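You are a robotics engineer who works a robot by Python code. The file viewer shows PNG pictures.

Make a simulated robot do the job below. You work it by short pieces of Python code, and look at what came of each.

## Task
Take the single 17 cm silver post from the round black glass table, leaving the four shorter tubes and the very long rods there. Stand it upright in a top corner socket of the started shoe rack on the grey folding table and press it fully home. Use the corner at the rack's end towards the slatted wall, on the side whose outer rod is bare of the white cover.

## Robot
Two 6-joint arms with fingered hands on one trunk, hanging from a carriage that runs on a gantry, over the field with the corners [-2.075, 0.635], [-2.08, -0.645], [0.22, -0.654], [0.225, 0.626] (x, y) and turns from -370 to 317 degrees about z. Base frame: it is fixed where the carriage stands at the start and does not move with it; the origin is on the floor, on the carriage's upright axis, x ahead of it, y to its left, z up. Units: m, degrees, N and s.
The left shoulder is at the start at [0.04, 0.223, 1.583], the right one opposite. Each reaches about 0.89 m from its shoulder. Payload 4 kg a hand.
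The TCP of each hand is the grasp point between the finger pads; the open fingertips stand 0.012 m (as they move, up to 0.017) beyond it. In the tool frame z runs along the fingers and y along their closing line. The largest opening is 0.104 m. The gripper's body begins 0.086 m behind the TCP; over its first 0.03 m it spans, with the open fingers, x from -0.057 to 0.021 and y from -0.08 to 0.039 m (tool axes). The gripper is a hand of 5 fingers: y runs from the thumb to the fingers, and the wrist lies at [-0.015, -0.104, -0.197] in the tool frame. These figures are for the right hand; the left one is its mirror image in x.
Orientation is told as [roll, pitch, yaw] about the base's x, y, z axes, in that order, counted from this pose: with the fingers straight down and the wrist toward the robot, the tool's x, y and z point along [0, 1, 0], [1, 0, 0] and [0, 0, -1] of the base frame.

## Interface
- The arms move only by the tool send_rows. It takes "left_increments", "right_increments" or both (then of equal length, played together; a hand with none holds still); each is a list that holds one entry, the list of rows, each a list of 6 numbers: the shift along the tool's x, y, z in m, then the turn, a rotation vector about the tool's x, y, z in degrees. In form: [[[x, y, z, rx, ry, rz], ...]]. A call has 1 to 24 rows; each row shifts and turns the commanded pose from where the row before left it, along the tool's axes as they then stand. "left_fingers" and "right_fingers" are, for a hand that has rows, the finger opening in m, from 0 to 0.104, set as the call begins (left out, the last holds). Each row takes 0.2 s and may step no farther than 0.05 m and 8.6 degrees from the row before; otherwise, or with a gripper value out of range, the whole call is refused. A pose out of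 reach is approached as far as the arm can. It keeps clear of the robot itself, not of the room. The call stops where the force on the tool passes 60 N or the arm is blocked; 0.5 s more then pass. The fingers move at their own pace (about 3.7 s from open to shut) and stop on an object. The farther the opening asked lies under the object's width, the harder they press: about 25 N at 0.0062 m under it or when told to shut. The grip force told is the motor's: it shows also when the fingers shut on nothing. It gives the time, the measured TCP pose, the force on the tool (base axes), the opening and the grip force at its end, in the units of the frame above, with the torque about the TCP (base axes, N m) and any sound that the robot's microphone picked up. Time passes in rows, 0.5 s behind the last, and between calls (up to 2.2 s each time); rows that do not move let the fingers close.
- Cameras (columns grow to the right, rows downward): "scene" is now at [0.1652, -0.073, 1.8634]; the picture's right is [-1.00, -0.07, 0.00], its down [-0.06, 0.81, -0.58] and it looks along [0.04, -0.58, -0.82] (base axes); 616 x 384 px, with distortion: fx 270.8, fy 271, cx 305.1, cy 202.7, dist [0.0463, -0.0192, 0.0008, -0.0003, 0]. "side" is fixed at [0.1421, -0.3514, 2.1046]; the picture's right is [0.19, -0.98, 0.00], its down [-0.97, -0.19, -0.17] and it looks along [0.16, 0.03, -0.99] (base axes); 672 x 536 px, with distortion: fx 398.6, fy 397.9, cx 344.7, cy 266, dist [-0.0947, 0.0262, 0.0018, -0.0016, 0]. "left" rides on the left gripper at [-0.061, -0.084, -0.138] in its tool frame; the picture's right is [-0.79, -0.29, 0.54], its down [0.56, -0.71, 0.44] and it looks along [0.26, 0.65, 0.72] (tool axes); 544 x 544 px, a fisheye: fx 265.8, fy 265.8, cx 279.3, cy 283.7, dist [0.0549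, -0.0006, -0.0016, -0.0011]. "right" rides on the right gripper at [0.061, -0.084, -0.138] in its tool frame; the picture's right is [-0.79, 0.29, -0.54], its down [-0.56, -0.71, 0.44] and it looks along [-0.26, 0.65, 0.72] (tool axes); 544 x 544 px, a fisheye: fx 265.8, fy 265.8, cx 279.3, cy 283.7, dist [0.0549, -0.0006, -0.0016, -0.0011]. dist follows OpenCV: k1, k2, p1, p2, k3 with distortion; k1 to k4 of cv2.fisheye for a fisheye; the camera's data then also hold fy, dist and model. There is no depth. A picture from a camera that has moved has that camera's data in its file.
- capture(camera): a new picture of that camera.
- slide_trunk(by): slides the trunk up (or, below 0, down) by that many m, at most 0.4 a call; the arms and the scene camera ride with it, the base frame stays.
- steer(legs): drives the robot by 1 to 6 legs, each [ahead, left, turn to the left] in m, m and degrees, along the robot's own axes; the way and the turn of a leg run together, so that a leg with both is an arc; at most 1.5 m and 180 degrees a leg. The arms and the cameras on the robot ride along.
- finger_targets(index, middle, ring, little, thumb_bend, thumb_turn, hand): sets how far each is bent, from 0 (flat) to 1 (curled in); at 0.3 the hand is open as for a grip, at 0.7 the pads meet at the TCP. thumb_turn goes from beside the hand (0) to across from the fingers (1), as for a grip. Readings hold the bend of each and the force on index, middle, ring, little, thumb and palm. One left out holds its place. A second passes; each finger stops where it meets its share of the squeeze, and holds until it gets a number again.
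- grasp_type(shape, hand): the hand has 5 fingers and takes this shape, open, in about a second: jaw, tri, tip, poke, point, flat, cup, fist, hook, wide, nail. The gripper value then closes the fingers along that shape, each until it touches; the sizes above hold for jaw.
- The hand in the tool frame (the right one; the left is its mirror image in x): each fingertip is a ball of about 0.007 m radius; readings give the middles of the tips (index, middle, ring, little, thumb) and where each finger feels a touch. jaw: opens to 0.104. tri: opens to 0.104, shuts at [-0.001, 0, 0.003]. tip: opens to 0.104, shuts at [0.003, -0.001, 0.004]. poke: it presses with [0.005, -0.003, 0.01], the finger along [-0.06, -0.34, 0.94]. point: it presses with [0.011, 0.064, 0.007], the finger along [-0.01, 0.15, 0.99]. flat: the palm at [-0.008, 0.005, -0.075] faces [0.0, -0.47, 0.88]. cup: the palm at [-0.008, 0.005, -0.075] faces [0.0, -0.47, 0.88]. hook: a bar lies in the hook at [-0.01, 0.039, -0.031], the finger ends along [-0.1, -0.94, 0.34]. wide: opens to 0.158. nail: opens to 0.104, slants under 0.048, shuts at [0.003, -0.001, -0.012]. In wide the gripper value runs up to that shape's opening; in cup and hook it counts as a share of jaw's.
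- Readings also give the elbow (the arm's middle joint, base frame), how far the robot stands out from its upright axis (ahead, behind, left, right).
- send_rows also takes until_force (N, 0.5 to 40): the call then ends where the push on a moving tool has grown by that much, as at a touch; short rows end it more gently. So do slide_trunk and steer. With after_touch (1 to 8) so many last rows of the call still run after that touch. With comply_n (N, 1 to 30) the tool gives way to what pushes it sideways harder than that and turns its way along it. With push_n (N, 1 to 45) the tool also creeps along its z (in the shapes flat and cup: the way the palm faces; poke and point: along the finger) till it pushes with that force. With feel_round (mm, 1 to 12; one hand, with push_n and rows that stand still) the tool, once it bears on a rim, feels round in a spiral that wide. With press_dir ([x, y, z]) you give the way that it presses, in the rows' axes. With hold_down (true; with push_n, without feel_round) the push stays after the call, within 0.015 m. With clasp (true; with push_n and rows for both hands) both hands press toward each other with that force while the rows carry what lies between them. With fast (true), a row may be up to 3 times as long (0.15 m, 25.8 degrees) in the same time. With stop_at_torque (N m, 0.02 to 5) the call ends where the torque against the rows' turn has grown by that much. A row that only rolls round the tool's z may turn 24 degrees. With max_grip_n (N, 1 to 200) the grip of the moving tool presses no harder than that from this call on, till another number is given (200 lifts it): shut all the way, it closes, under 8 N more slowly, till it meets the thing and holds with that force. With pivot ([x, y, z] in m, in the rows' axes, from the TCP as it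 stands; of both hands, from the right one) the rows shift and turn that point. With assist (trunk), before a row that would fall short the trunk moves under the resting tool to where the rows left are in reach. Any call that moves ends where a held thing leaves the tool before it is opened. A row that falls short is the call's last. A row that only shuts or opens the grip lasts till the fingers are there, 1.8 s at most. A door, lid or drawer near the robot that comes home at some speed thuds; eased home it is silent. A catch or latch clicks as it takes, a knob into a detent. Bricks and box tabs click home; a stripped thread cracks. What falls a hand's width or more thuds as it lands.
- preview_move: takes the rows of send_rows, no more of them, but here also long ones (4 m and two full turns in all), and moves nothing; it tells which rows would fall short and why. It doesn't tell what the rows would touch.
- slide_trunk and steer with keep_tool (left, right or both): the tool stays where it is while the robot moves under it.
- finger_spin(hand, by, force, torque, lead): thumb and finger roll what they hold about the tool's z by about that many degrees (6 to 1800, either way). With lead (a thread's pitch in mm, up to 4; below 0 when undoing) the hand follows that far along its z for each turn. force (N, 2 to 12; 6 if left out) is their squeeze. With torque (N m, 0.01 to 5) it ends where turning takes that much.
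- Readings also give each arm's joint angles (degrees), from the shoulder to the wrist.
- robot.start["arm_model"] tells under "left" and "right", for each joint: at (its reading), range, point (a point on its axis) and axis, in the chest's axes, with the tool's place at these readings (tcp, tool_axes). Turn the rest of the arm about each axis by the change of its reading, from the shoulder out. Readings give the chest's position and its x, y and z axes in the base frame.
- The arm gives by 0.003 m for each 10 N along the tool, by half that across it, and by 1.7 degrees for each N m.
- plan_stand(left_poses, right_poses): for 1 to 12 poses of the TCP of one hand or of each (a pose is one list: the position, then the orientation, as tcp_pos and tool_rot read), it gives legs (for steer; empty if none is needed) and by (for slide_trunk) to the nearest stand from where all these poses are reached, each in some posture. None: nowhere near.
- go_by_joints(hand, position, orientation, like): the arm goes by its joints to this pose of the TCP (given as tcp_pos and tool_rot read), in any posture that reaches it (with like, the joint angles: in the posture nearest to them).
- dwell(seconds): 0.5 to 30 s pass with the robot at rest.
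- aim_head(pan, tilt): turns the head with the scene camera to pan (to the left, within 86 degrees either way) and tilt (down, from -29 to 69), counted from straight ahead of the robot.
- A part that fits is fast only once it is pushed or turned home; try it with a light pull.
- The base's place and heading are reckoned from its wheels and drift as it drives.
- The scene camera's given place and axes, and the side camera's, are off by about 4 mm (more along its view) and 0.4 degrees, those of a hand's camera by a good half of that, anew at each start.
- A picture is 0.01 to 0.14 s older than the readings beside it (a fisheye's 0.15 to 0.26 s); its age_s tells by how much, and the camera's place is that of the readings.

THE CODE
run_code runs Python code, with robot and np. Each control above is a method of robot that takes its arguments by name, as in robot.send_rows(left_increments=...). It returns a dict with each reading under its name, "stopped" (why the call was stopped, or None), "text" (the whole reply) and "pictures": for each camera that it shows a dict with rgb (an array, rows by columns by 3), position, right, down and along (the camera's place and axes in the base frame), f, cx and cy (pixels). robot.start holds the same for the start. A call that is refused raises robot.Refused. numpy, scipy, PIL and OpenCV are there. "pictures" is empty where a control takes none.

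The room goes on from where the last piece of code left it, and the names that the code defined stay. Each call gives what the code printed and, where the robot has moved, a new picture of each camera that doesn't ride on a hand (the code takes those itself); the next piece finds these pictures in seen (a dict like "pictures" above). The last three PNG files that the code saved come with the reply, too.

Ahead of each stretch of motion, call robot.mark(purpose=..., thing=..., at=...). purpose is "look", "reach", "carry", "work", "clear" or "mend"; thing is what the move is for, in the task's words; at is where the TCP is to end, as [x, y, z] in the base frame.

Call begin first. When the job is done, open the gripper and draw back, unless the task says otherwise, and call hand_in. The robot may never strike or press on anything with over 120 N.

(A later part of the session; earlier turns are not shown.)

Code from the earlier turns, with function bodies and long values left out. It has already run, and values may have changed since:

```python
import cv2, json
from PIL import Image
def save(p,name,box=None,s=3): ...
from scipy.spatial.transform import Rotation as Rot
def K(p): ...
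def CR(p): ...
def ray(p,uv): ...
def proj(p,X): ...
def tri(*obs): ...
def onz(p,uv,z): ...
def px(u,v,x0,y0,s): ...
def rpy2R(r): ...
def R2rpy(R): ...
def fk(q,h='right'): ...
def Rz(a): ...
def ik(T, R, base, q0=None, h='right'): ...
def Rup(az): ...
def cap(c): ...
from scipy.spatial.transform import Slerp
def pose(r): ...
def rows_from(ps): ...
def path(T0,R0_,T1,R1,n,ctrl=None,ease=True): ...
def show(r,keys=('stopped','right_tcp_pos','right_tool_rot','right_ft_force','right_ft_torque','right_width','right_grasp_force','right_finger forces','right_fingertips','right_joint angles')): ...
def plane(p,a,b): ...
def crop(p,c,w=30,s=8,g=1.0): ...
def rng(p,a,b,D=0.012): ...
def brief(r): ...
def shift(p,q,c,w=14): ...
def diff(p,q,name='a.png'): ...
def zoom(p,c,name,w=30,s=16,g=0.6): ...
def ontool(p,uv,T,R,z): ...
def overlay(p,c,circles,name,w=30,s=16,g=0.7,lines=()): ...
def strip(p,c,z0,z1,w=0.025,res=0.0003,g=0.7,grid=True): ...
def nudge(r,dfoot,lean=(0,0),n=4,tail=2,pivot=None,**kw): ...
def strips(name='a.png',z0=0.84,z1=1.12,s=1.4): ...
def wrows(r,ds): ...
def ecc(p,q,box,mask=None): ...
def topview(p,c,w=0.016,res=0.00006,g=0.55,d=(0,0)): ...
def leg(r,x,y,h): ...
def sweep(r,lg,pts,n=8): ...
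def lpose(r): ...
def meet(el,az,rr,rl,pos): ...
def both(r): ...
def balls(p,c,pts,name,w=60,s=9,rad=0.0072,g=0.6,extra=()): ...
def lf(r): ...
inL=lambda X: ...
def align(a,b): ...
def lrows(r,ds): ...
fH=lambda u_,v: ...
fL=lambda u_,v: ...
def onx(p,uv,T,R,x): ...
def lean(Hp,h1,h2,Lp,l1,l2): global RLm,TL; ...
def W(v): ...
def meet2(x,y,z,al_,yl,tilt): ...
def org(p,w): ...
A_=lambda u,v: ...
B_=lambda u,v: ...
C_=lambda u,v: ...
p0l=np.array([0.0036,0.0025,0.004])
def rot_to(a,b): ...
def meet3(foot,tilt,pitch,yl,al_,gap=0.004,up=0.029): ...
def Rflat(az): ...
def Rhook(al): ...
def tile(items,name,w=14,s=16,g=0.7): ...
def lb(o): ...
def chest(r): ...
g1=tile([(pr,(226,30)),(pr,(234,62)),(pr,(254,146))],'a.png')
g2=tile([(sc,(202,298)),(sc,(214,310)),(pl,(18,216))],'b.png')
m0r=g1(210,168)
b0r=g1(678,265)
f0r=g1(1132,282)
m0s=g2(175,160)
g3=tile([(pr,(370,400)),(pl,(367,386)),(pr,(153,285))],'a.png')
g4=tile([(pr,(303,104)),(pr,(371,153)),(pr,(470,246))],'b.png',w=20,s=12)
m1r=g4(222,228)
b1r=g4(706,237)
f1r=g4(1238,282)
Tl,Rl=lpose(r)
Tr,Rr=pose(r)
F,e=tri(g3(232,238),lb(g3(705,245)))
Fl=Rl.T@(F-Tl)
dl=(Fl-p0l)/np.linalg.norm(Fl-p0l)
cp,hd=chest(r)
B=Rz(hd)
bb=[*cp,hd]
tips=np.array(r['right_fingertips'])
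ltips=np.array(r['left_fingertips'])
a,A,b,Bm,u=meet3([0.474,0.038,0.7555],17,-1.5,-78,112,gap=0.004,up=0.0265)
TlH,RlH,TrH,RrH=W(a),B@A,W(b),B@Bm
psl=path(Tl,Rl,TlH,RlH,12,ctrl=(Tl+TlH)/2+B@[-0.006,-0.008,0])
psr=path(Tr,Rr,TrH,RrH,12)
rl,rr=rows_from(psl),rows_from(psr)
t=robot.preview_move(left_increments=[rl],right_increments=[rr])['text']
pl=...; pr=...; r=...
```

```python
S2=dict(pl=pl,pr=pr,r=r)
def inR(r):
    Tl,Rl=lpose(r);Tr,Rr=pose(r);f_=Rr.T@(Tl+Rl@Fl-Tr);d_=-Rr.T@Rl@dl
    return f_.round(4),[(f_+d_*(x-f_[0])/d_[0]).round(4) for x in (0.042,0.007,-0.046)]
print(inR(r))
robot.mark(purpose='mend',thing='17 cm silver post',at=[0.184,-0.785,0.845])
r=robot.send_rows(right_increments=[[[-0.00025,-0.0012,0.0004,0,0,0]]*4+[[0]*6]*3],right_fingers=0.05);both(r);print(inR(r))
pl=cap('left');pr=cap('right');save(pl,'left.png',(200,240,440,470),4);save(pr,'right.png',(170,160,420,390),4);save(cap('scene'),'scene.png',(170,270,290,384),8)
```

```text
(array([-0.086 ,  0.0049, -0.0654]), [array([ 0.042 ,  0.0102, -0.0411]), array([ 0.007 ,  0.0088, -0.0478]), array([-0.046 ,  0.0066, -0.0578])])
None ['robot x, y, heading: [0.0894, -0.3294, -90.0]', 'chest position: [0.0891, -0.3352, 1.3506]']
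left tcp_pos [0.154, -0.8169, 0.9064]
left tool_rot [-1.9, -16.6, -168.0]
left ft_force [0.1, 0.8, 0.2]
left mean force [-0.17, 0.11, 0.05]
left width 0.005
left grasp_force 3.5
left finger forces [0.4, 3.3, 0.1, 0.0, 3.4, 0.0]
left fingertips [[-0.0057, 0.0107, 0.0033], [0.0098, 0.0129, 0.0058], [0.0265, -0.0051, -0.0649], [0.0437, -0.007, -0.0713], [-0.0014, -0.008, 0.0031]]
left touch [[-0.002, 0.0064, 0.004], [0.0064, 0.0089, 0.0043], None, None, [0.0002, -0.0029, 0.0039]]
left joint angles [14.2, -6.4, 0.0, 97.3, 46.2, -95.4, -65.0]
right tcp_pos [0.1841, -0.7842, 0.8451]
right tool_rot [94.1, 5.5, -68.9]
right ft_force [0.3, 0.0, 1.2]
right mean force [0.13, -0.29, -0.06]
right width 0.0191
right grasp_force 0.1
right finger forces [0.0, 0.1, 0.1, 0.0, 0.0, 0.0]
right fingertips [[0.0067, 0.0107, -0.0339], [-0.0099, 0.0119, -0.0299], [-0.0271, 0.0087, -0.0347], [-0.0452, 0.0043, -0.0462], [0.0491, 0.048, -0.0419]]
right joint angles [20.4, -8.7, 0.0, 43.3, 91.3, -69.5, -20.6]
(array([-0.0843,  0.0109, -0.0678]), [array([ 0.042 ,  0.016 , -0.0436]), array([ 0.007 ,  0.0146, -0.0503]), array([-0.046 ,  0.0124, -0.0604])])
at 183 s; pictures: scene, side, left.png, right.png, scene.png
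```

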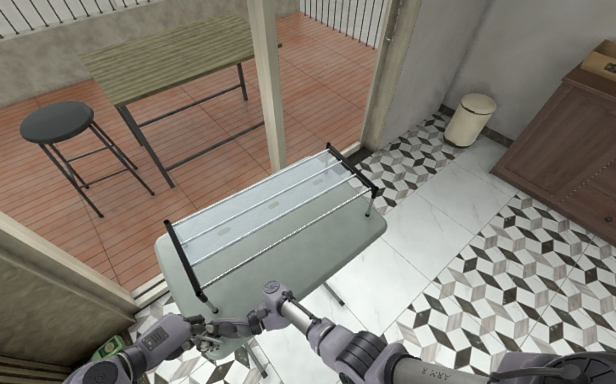

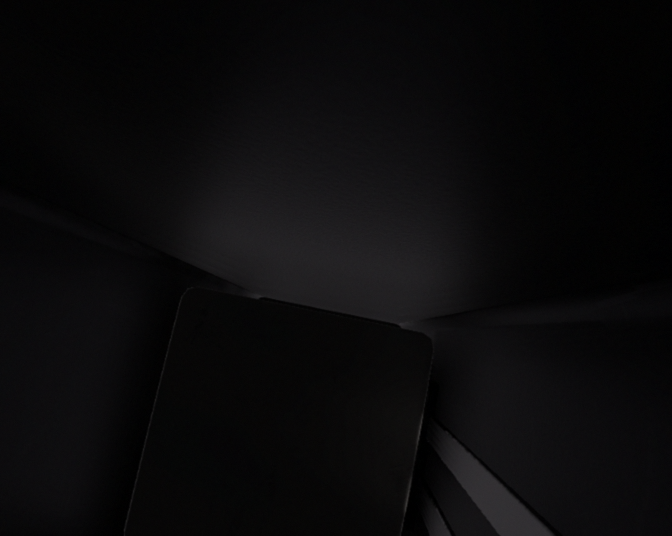

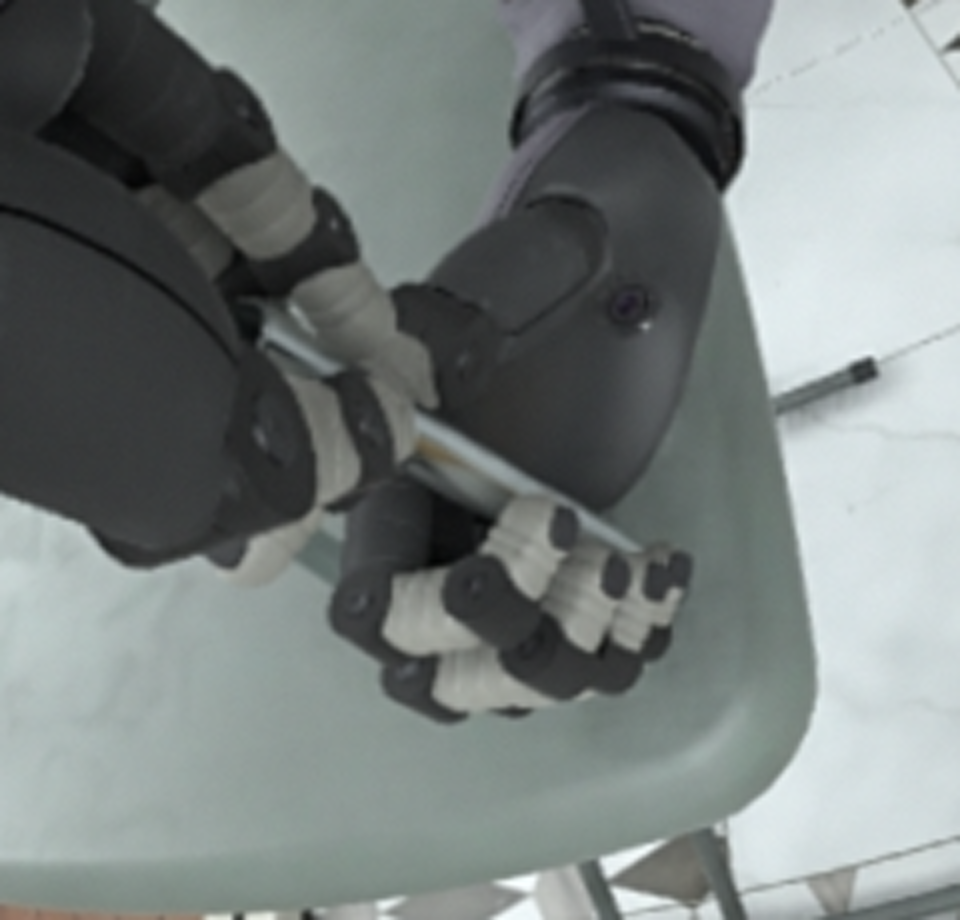

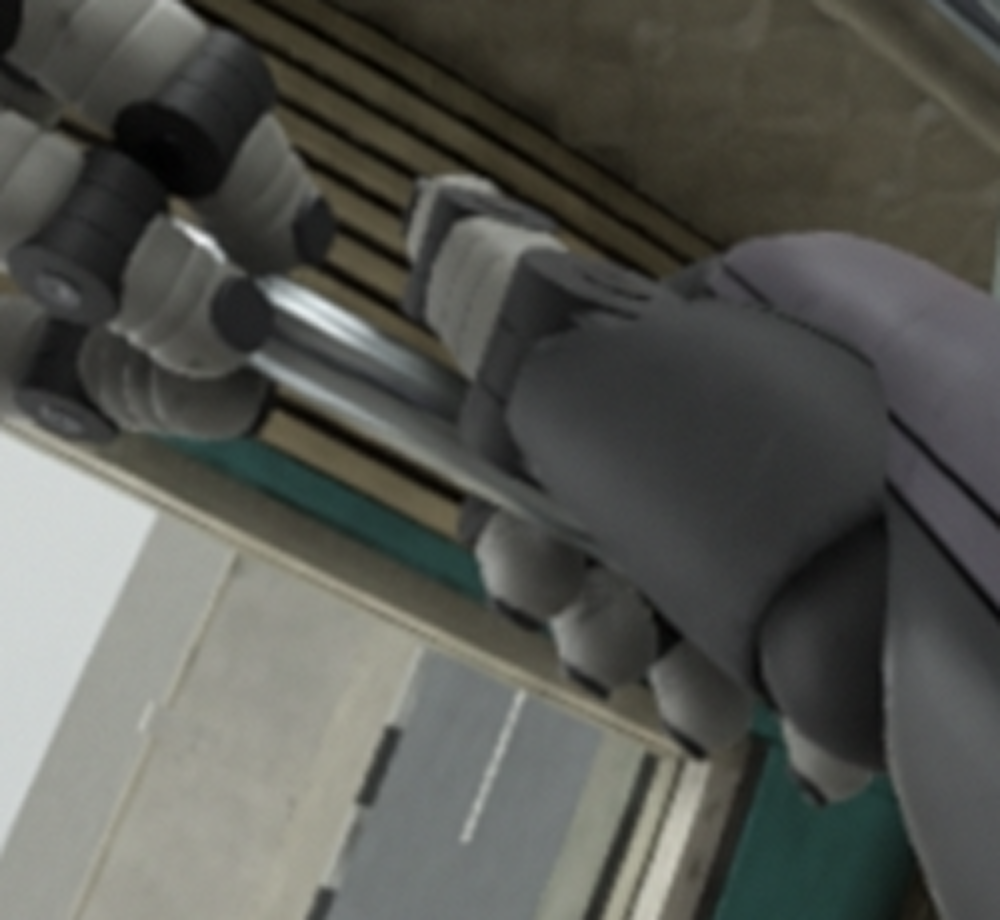

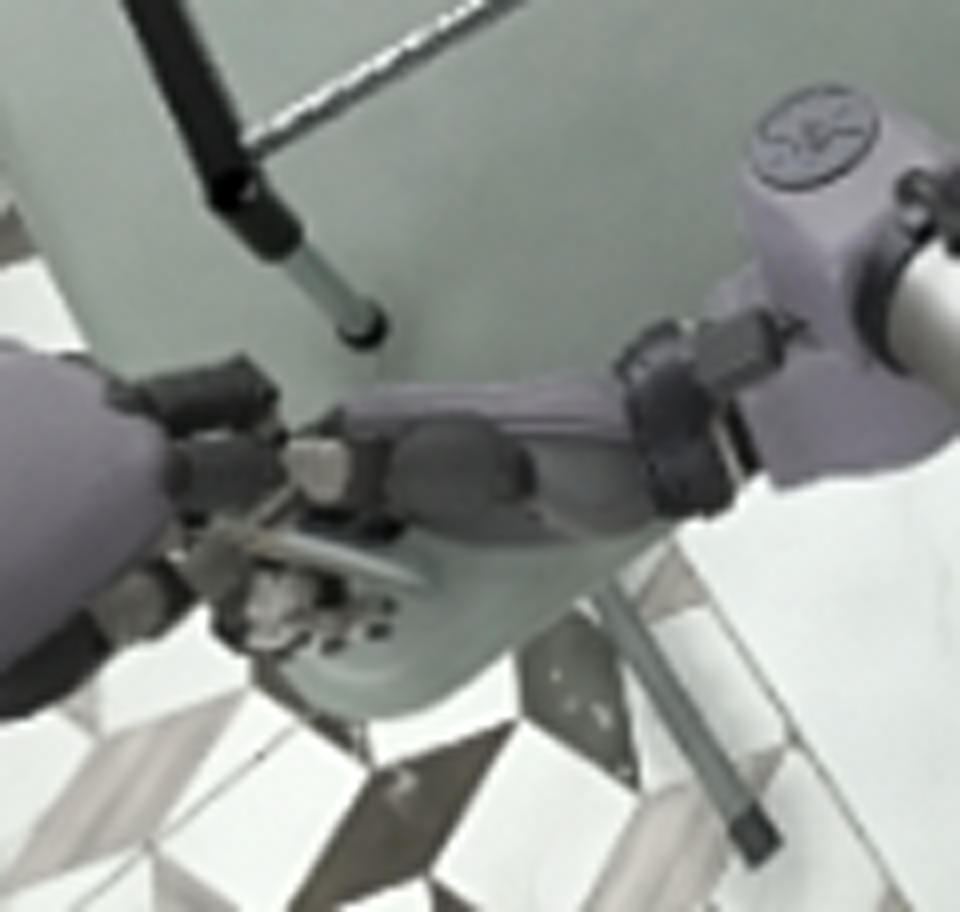

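```python
r=robot.send_rows(right_increments=[[[0,-0.0002,0.001,0,0,0]]*3+[[0]*6]*8],right_fingers=0.0);both(r);print(inR(r),r['right_bend'])
pl=cap('left');pr=cap('right');save(pl,'left.png',(200,240,440,470),4);save(pr,'right.png',(170,160,420,390),4);save(cap('scene'),'scene.png',(170,270,290,384),8)
```

```text
None ['robot x, y, heading: [0.0894, -0.3294, -90.0]', 'chest position: [0.0891, -0.3352, 1.3506]']
left tcp_pos [0.1541, -0.8169, 0.9063]
left tool_rot [-1.9, -16.5, -168.0]
left ft_force [0.7, 0.3, -1.4]
left mean force [0.6, 0.74, -0.42]
left width 0.005
left grasp_force 4.3
left finger forces [0.5, 3.4, 0.0, 0.1, 4.0, 0.1]
left fingertips [[-0.0064, 0.0125, 0.0043], [0.0098, 0.0129, 0.0058], [0.0265, -0.0051, -0.0649], [0.0437, -0.007, -0.0713], [-0.0034, -0.0079, 0.0028]]
left touch [[-0.0022, 0.0077, 0.0041], [0.0067, 0.0083, 0.0037], None, None, [0.0003, -0.0036, 0.0028]]
left joint angles [14.1, -6.4, 0.0, 97.3, 46.2, -95.4, -65.0]
right tcp_pos [0.1862, -0.7829, 0.8458]
right tool_rot [94.1, 5.5, -68.9]
right ft_force [-1.1, 0.4, 0.3]
right mean force [-0.56, -0.5, 0.42]
right width 0.0007
right grasp_force 25.5
right finger forces [2.0, 3.8, 2.4, 1.9, 4.4, 3.3]
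right fingertips [[0.0067, -0.0007, -0.0567], [-0.0105, 0.0005, -0.0556], [-0.0276, -0.0008, -0.06], [-0.0444, -0.0019, -0.0628], [0.0493, 0.0486, -0.0417]]
right touch [[0.0069, 0.0053, -0.0561], [-0.0102, 0.0046, -0.0585], [-0.0275, 0.0041, -0.0621], [-0.0484, 0.0138, -0.0722], [0.0365, 0.0158, -0.0542]]
right joint angles [19.9, -9.0, 0.0, 44.0, 91.0, -69.3, -20.4]
(array([-0.085 ,  0.0115, -0.0699]), [array([ 0.042 ,  0.0166, -0.0458]), array([ 0.007 ,  0.0152, -0.0524]), array([-0.046 ,  0.0131, -0.0625])]) [0.99, 0.99, 0.98, 0.96, 0.77, 0.13]
at 186 s; pictures: scene, side, left.png, right.png, scene.png
```

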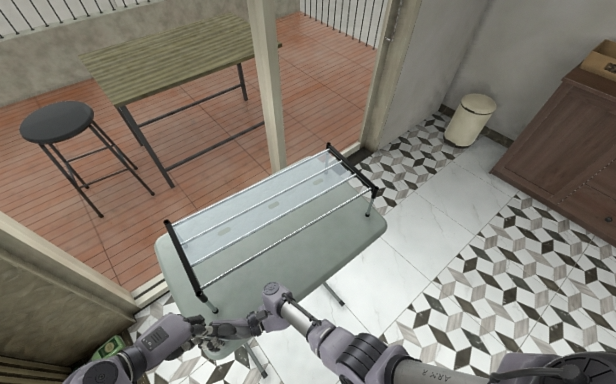

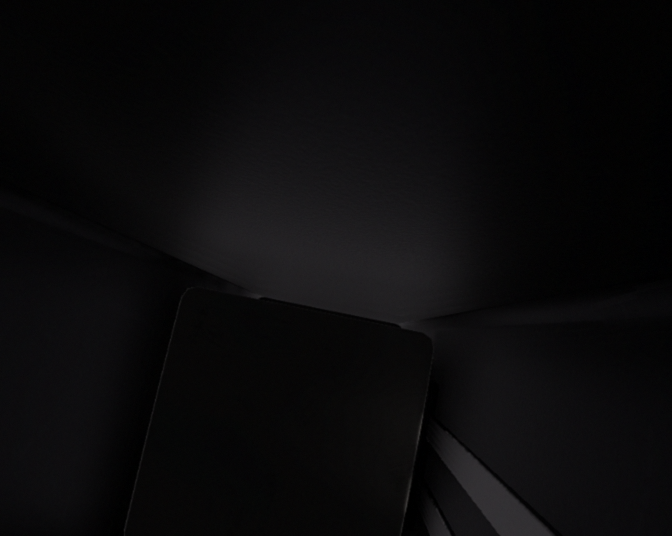

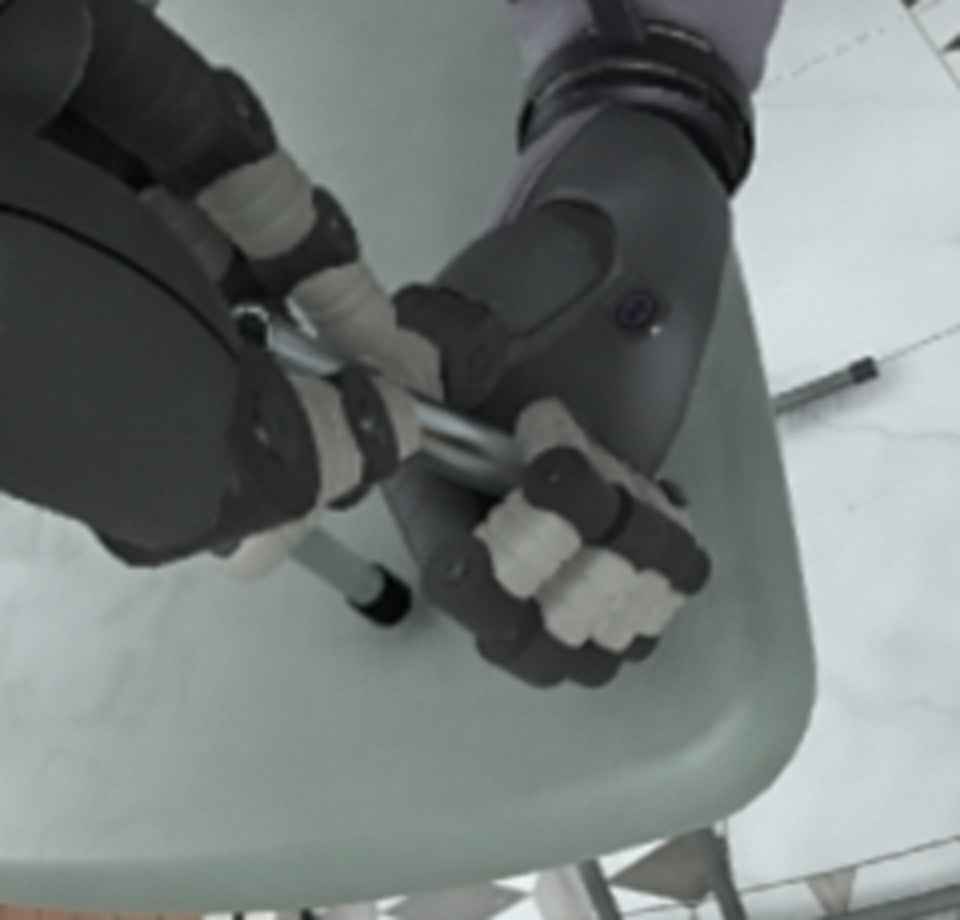

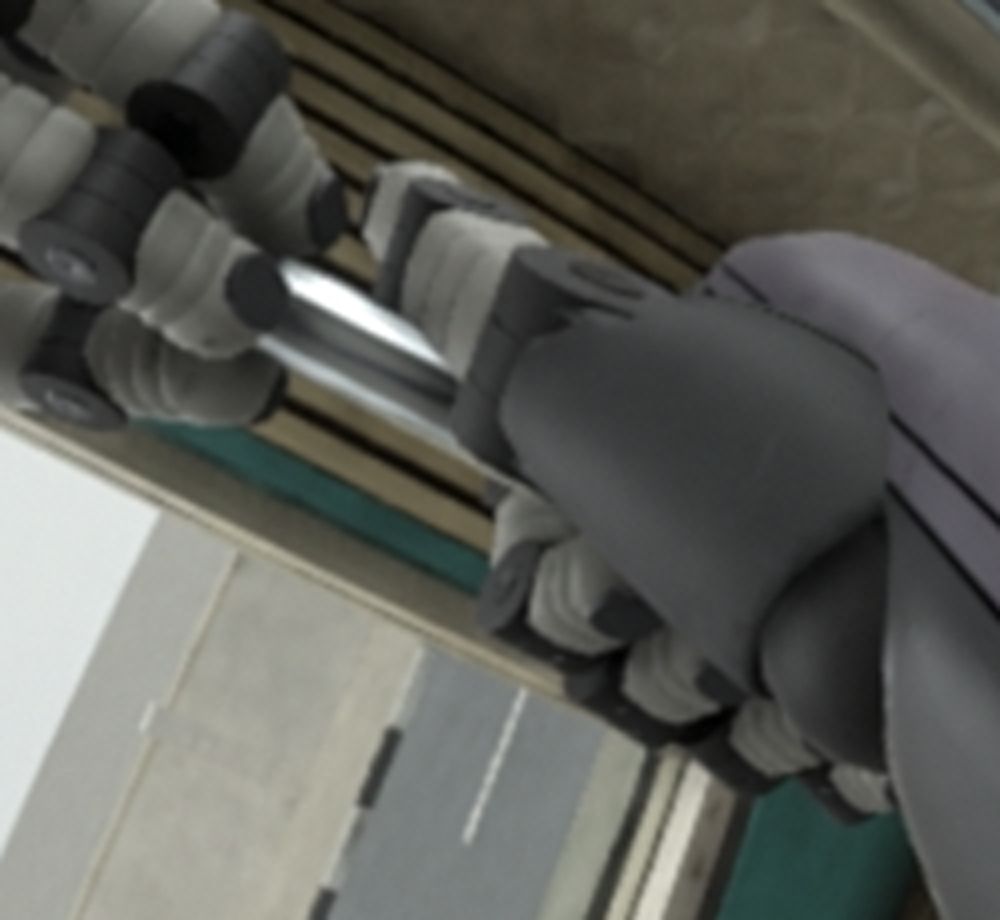

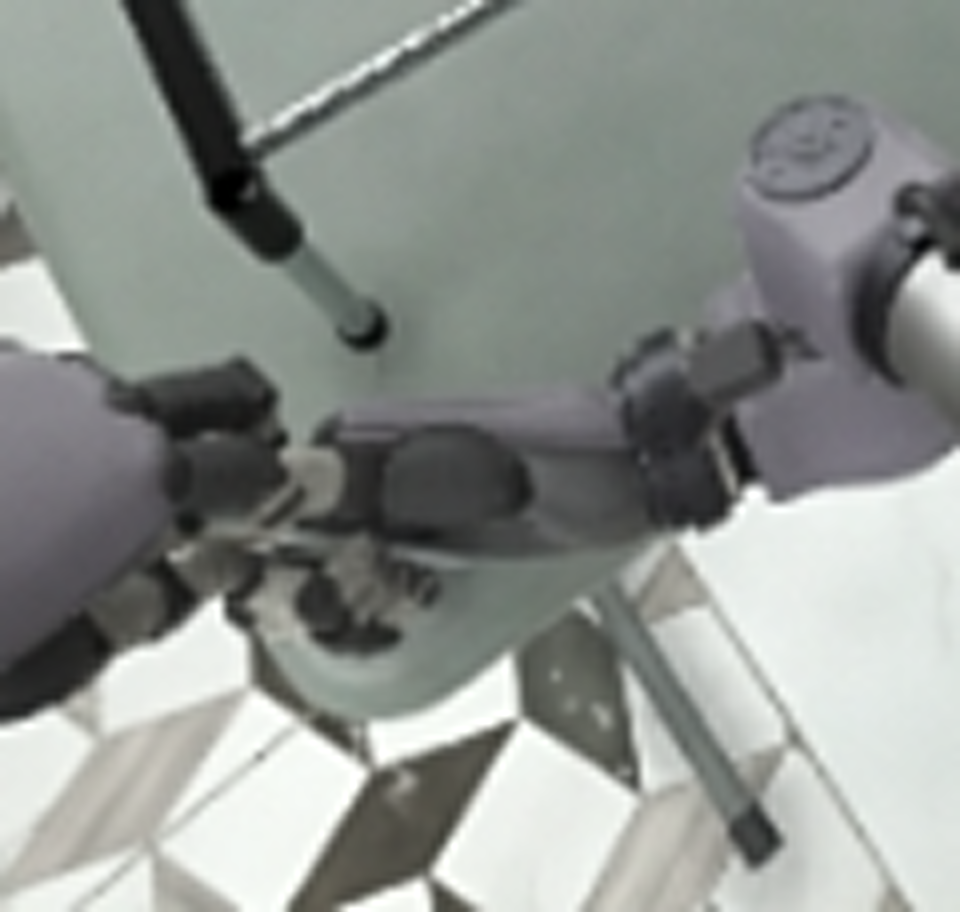

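```python
S3=dict(pl=pl,pr=pr,r=r)
Tl,Rl=lpose(r);Tr,Rr=pose(r)
Pa=np.array([0.0365,0.0133,-0.0492]);dr=np.array([1,0.033,0.21]);dr/=np.linalg.norm(dr);Fr=Pa-0.124*dr
print(Fr,'left pinch in right tool',Rr.T@(Tl+Rl@np.array([0.0028,0.003,0.004])-Tr))
u=Rr@dr;S=np.array([0.105,-0.903,0.919])
camL=np.array([-0.061,-0.084,-0.138])
RlV=B@Rot.from_euler('x',-17,degrees=True).as_matrix()@rpy2R([0,-5,-45]);CV=S+B@[-0.06,0.145,0.08];TlV=CV-RlV@camL
print(TlV,ik(TlV,RlV,bb,r['left_joint angles'],'left')[:2])
def virt(p,T0,R0_,T1,R1):
    M=R1@R0_.T;q=dict(p);q['position']=T1+M@(np.array(p['position'])-T0)
    for k in ('right','down','along'): q[k]=M@np.array(p[k])
    return q
v=virt(pl,Tl,Rl,TlV,RlV);print(proj(v,[S,S+[0,0,0.17],S-[0,0,0.168]]))
Tu=Tl+0.04*u
ps1=path(Tl,Rl,Tu,Rl,4,ease=False)
sl=Slerp([0,1],Rot.from_matrix([Rl,RlV]));c1_=Tu+0.035*u+[0.01,0,0];c2_=TlV+[0.03,0.08,0.04]
ps2=[]
for s_ in np.linspace(0,1,14)[1:]:
    s_=s_*(1.3-0.3*s_*s_) 
    ps2.append(((1-s_)**3*Tu+3*s_*(1-s_)**2*c1_+3*s_*s_*(1-s_)*c2_+s_**3*TlV,sl(min(s_,1)).as_matrix()))
print(np.array([p[0] for p in ps2]).round(3))
rl=[[0]*6]*4+rows_from(ps1+ps2)
t=robot.preview_move(left_increments=[rl])['text'];print(t)
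```

```text
[-0.0848  0.0093 -0.0747] left pinch in right tool [ 0.0625  0.0166 -0.0422]
[ 0.1884 -0.954   0.8817] (array([ 27.6353,  -2.2902,   0.    ,  71.1348,  44.0163, -67.1144,
       -45.6176]), np.float64(4.171403478918252e-12))
[[388.4956 211.4518]
 [271.8351 -58.431 ]
 [416.2052 358.4961]]
[[ 0.166 -0.822  0.953]
 [ 0.173 -0.827  0.956]
 [ 0.179 -0.834  0.955]
 [ 0.186 -0.844  0.95 ]
 [ 0.191 -0.855  0.943]
 [ 0.195 -0.868  0.935]
 [ 0.198 -0.882  0.925]
 [ 0.199 -0.896  0.916]
 [ 0.199 -0.91   0.907]
 [ 0.197 -0.923  0.899]
 [ 0.194 -0.935  0.892]
 [ 0.191 -0.945  0.886]
 [ 0.188 -0.954  0.882]]
every row is in reach
left fingertips at the last pose, as now bent (base frame): [[0.175, -0.959, 0.882], [0.185, -0.97, 0.878], [0.232, -0.966, 0.934], [0.247, -0.976, 0.936], [0.19, -0.947, 0.876]]
at 186 s; pictures: scene, side
```

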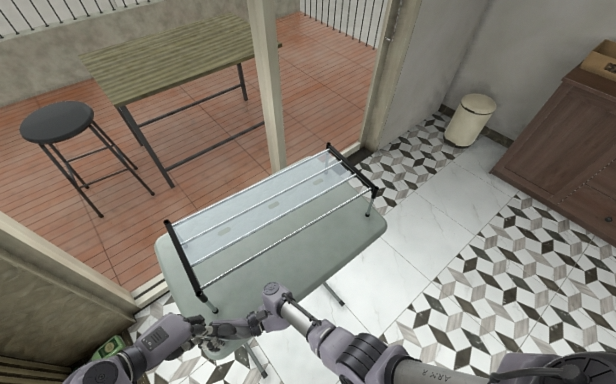

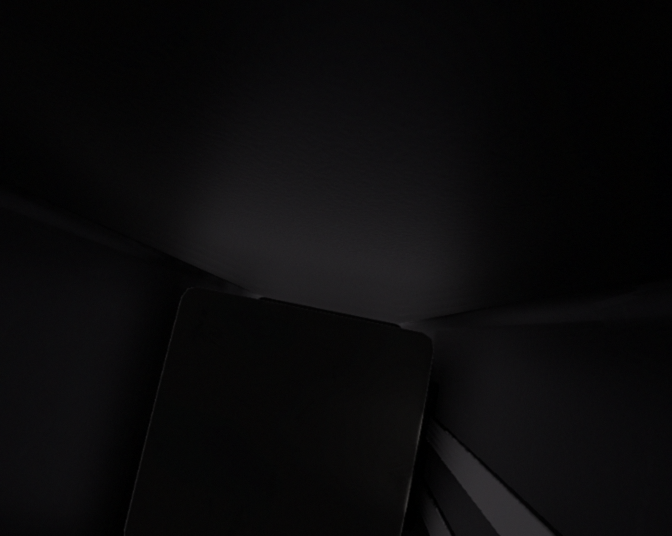

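```python
robot.mark(purpose='clear',thing='17 cm silver post',at=[float(v) for v in TlV])
r=robot.send_rows(left_increments=[rl],left_fingers=0.028);both(r)
pl=cap('left');pr=cap('right');sc=cap('scene');save(pl,'left.png',s=2);save(pr,'right.png',s=2);save(sc,'scene.png',(150,260,290,384),7)
```

```text
None ['robot x, y, heading: [0.0894, -0.3294, -90.0]', 'chest position: [0.0891, -0.3353, 1.3506]']
left tcp_pos [0.1876, -0.9552, 0.8802]
left tool_rot [-13.0, -16.9, -132.7]
left ft_force [-0.5, -0.5, 0.1]
left width 0.0291
left grasp_force 0.2
left finger forces [0.0, 0.0, 0.0, 0.0, 0.1, 0.0]
left fingertips [[-0.007, 0.0215, 0.0042], [0.0103, 0.0219, 0.0045], [0.0262, -0.0064, -0.0552], [0.0418, -0.0089, -0.0609], [-0.0005, -0.0223, 0.0031]]
left joint angles [28.0, -2.2, 0.0, 70.3, 44.7, -67.0, -45.8]
right tcp_pos [0.1865, -0.783, 0.8457]
right tool_rot [94.1, 5.5, -68.9]
right ft_force [0.3, -0.4, 1.1]
right width 0.0001
right grasp_force 24.6
right finger forces [9.6, 1.8, 4.6, 4.6, 1.9, 3.7]
right fingertips [[0.0074, -0.0012, -0.065], [-0.0105, -0.0029, -0.0681], [-0.0272, -0.0048, -0.074], [-0.0427, -0.0042, -0.0677], [0.0485, 0.0484, -0.0427]]
right touch [[0.0057, 0.002, -0.0595], [-0.0106, 0.0025, -0.0658], [-0.0269, 0.0115, -0.0639], [-0.0432, 0.0001, -0.0694], [0.0349, 0.0132, -0.0552]]
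right joint angles [19.9, -9.0, 0.0, 44.0, 91.0, -69.3, -20.4]
at 191 s; pictures: scene, side, left.png, right.png, scene.png
```

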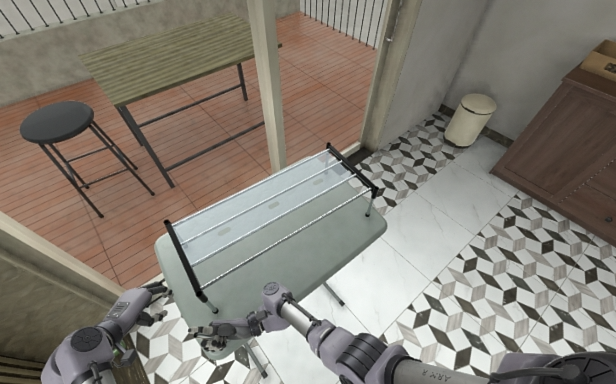

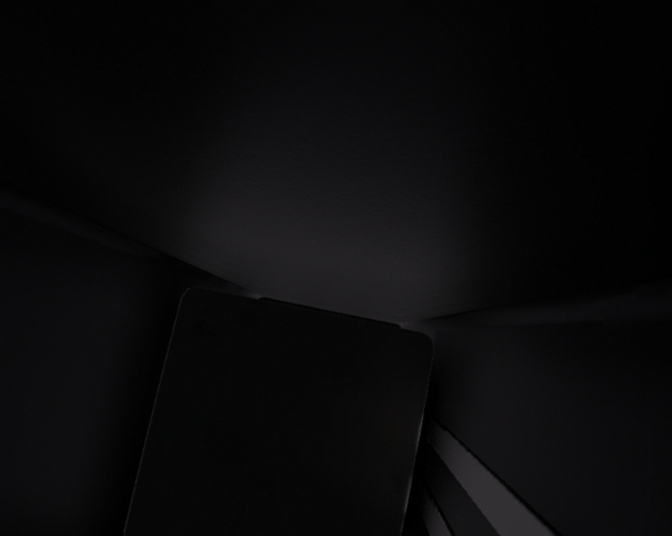

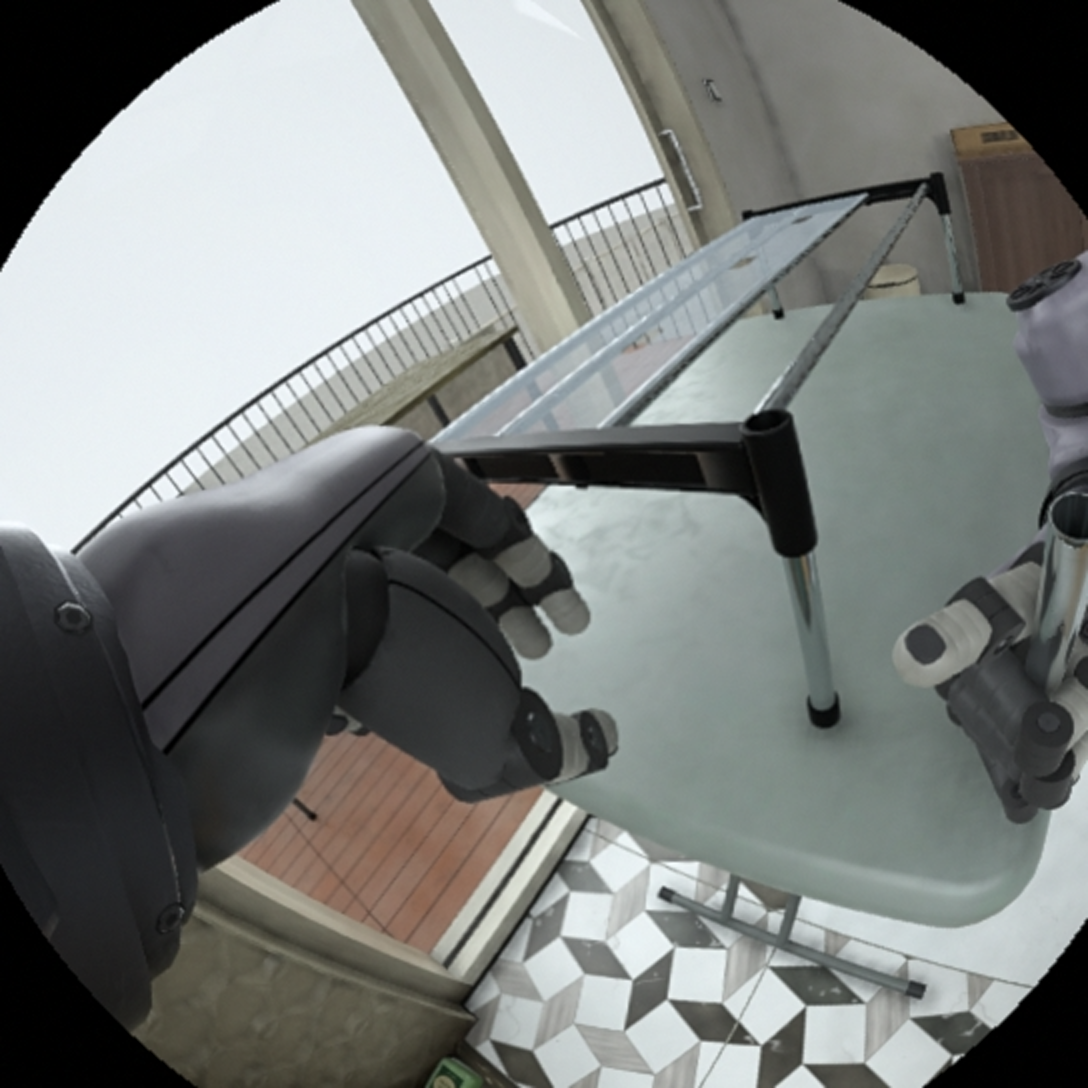

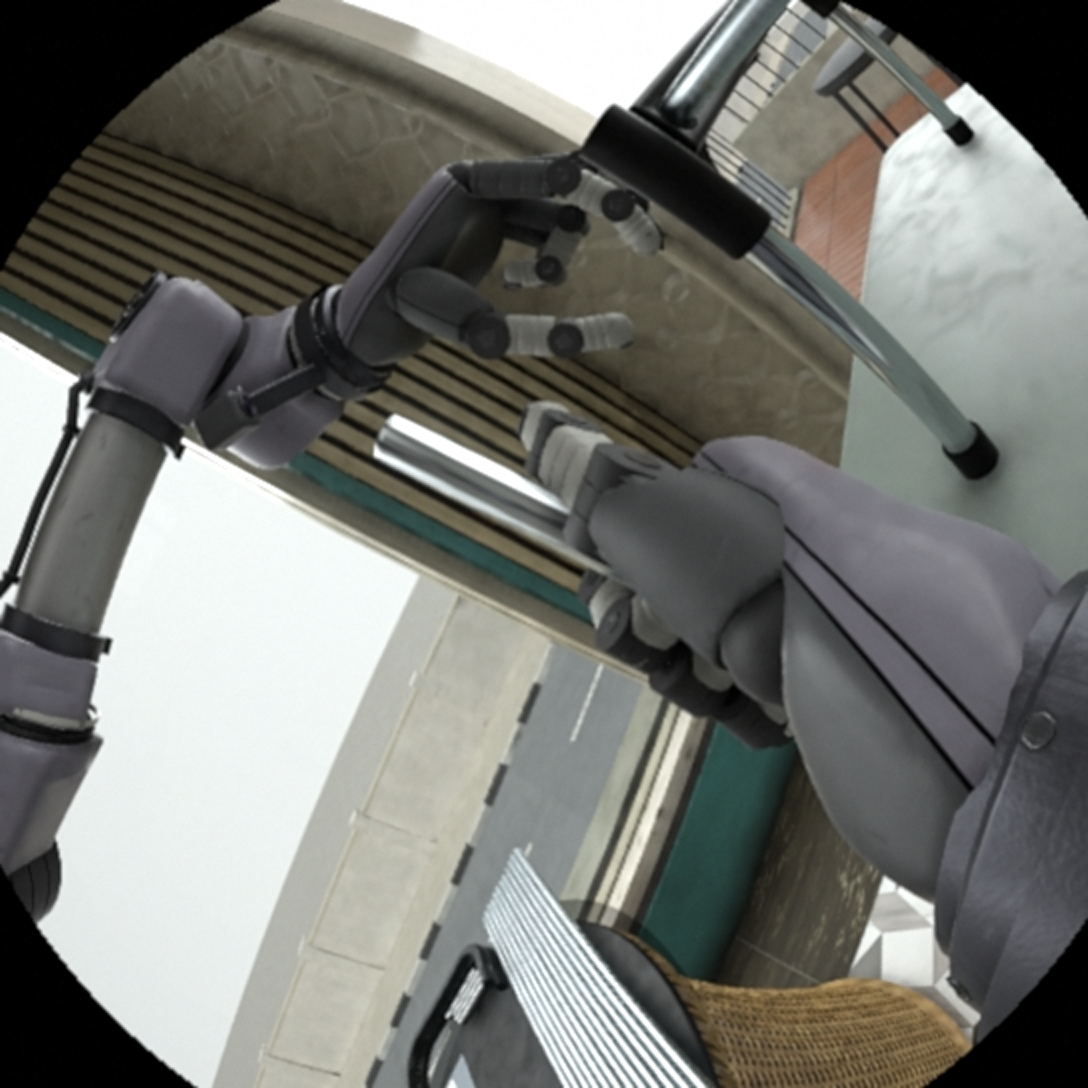

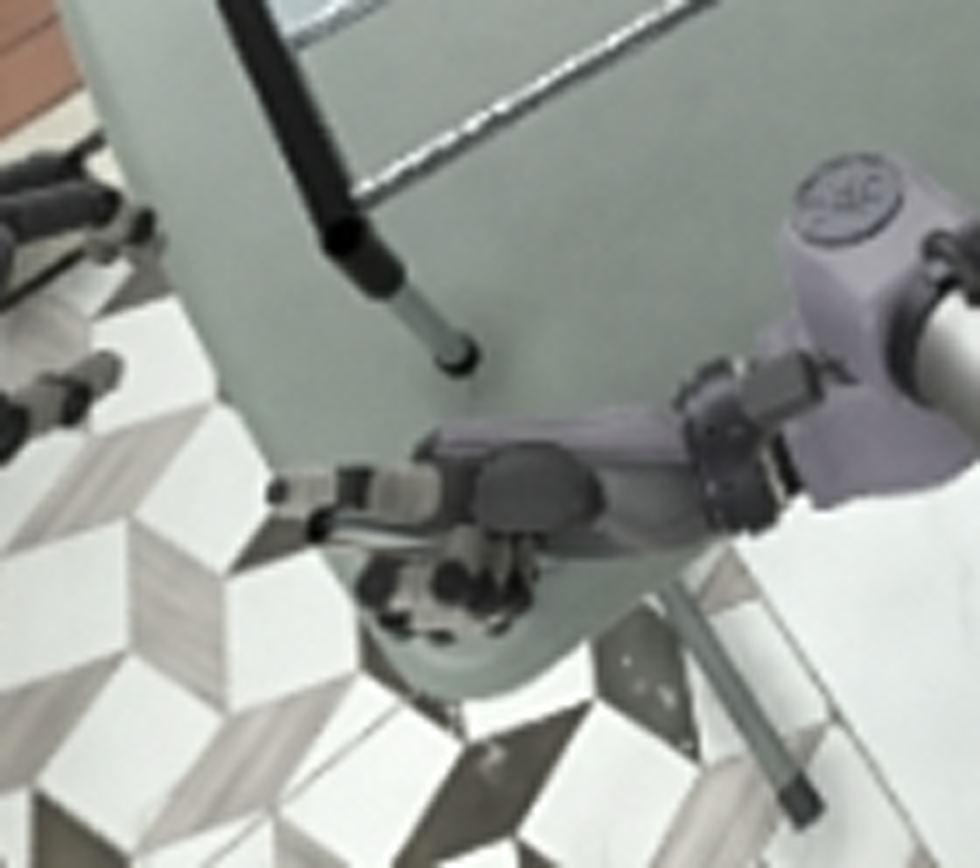

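```python
def capn(c,n=4):
    ps_=[cap(c) for _ in range(n)];p=dict(ps_[-1]);p['rgb']=np.mean([q['rgb'].astype(np.float32) for q in ps_],0).round().astype(np.uint8);return p
pl,pr,sc=capn('left'),capn('right'),capn('scene')
S4=dict(pl=pl,pr=pr,sc=sc,r=r)
h1=tile([(pl,(385,212)),(pl,(398,270)),(pl,(412,356))],'a.png',w=18,s=14,g=0.55)
h2=tile([(pl,(535,260)),(pr,(192,220)),(sc,(196,335))],'b.png',w=18,s=14,g=0.7)
h3=tile([(pr,(299,66)),(pr,(377,117)),(pr,(488,227))],'c.png',w=20,s=12,g=0.6)
```

```text
at 191 s; pictures: a.png, b.png, c.png
```

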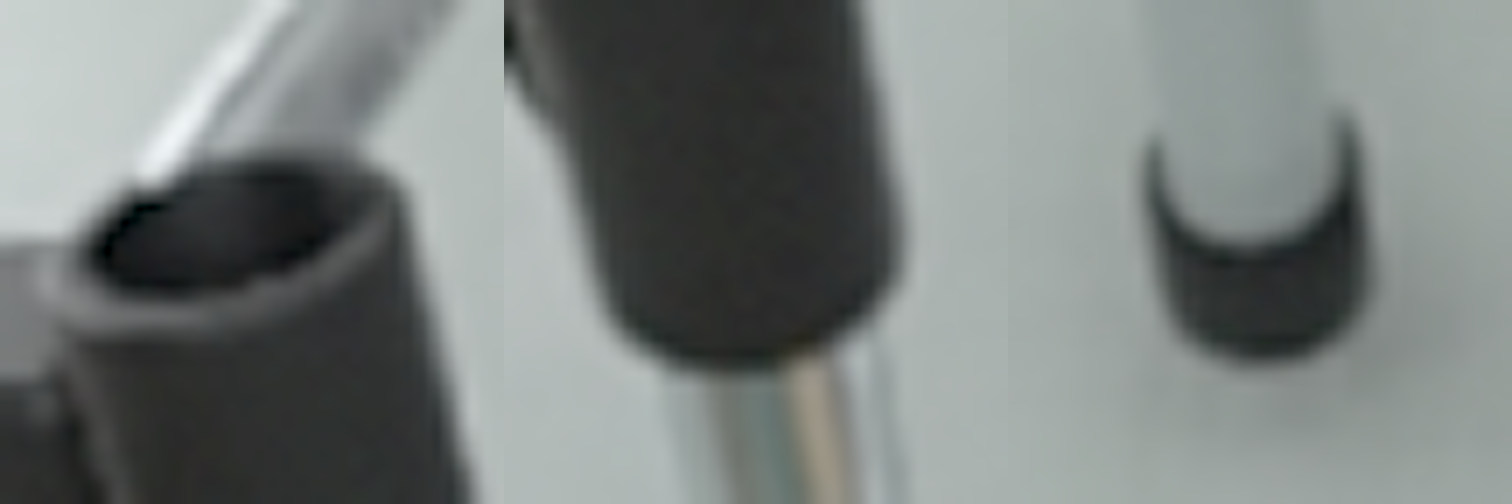

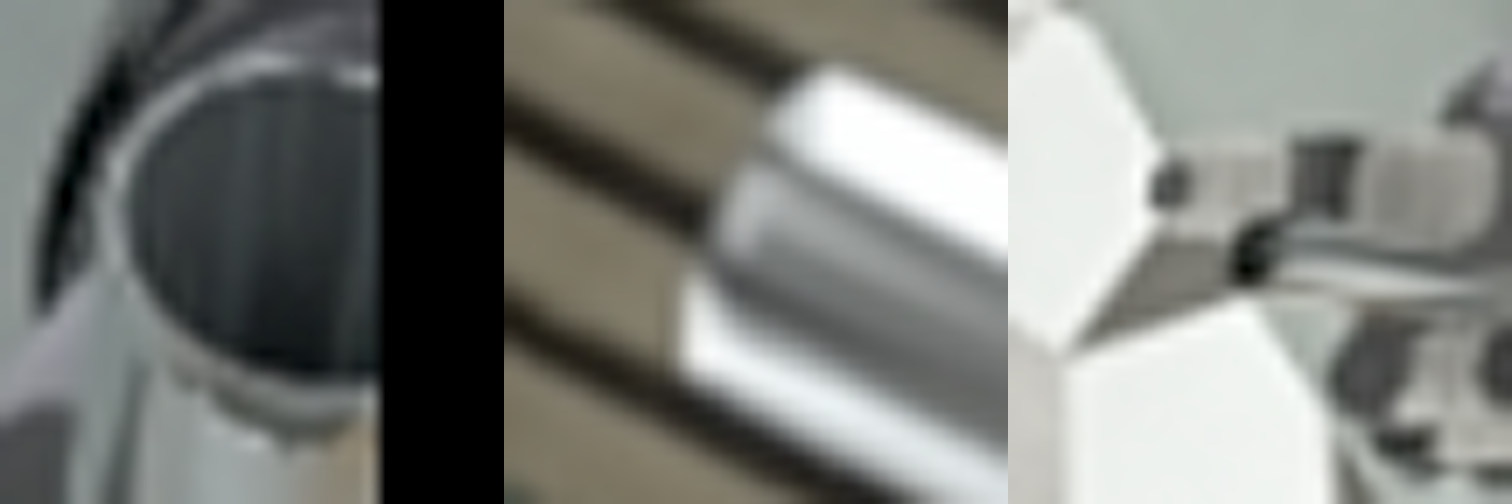

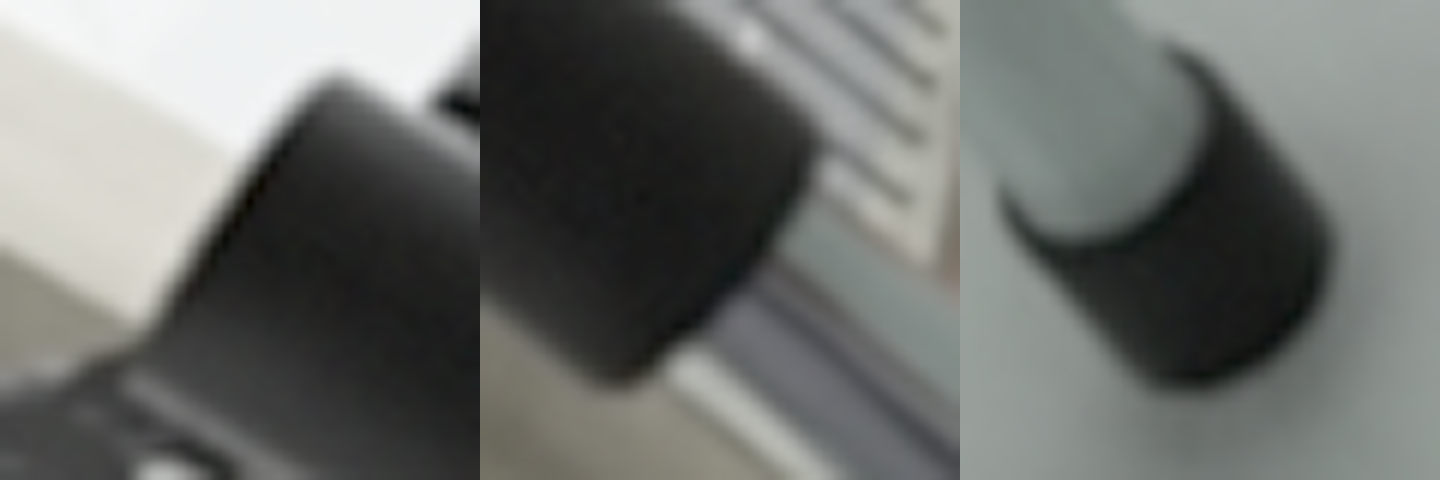

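```python
Tr,Rr=pose(r)
for f in (lb,lambda o:o):
    print('mouth',tri(f(h1(226,240)),h3(224,238)),'bottom',tri(f(h1(752,268)),h3(706,258)),'foot',tri(f(h1(1265,282)),h3(1220,285)))
    X,e=tri(f(h2(305,232)),h2(762,222));print('top',X,e,Rr.T@(X-Tr))
print(tri(lb(h1(226,240)),m0s),tri(lb(h2(305,232)),h2(1264,258)))
S=tri(lb(h1(226,240)),h3(224,238))[0];Tp=Rr.T@(tri(lb(h2(305,232)),h2(762,222))[0]-Tr)
def fixl(p):
    q=dict(p);q['cx']=p['cx']-2.7;return q
def cyl(p,A,Bp,rad,box,s,g=0.7,im=None,col=(255,0,0)):
    if im is None:
        im=(cv2.resize(p['rgb'][box[1]:box[3],box[0]:box[2]].astype(np.float32)/255,None,fx=s,fy=s,interpolation=cv2.INTER_CUBIC).clip(0,1)**g*255).astype(np.uint8).copy()
    A=np.array(A);Bp=np.array(Bp);d=(Bp-A)/np.linalg.norm(Bp-A);v=np.array(p['position'])-A;v-=d*(v@d);D=np.linalg.norm(v);v/=D;w=np.cross(d,v)
    def dr_(X,cl): cv2.polylines(im,[np.round(((proj(p,X)-box[:2]+.5)*s-.5)*16).astype(np.int32)],cl,col,1,cv2.LINE_AA,4)
    for sg in (-1,1): dr_(A+np.outer(np.linspace(0,1,30),Bp-A)+rad*(sg*w*np.sqrt(1-(rad/D)**2)+v*rad/D),False)
    t=np.linspace(0,2*np.pi,48)
    for C in (A,Bp): dr_(C+rad*(np.outer(np.cos(t),v)+np.outer(np.sin(t),w)),True)
    return im
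Pb=np.array([-0.045,0.0095,-0.0675]);dr=(Tp-Pb)/np.linalg.norm(Tp-Pb);Fr=Tp-0.17*dr;print(dr,Fr,Tr+Rr@Fr)
Image.fromarray(cyl(pr,Tr+Rr@Tp,Tr+Rr@Fr,0.00625,(175,190,335,320),7)).save('a.png')
Image.fromarray(cyl(fixl(pl),Tr+Rr@Tp,Tr+Rr@Fr,0.00625,(444,235,544,420),6)).save('b.png')
```

```text
mouth (array([ 0.1058, -0.9062,  0.9195]), [np.float64(0.000626607458058073), np.float64(0.0006266074580582021)]) bottom (array([ 0.1043, -0.9059,  0.8681]), [np.float64(0.001335456290666084), np.float64(0.0013354562906659213)]) foot (array([ 0.1035, -0.9046,  0.7514]), [np.float64(0.0014366147037638195), np.float64(0.001436614703763764)])
top [ 0.1557 -0.8215  0.9246] [np.float64(0.002279676602978874), np.float64(0.002279676602978845)] [ 0.0838  0.0171 -0.0367]
mouth (array([ 0.1066, -0.9077,  0.9198]), [np.float64(0.0008116482677282938), np.float64(0.0008116482677283834)]) bottom (array([ 0.105 , -0.9076,  0.868 ]), [np.float64(0.0017709955551846155), np.float64(0.0017709955551846856)]) foot (array([ 0.104 , -0.9069,  0.7501]), [np.float64(0.0023395536576520473), np.float64(0.002339553657651955)])
top [ 0.1567 -0.8223  0.925 ] [np.float64(0.002747301118389923), np.float64(0.0027473011183899456)] [ 0.0842  0.0182 -0.0361]
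(array([ 0.1066, -0.9046,  0.9201]), [np.float64(0.0013222871873258876), np.float64(0.0013222871873259637)]) (array([ 0.1543, -0.8203,  0.923 ]), [np.float64(0.003124533456467253), np.float64(0.0031245334564670747)])
[0.9709 0.0575 0.2326] [-0.0813  0.0074 -0.0762] [ 0.1207 -0.8074  0.7589]
at 191 s; pictures: a.png, b.png
```

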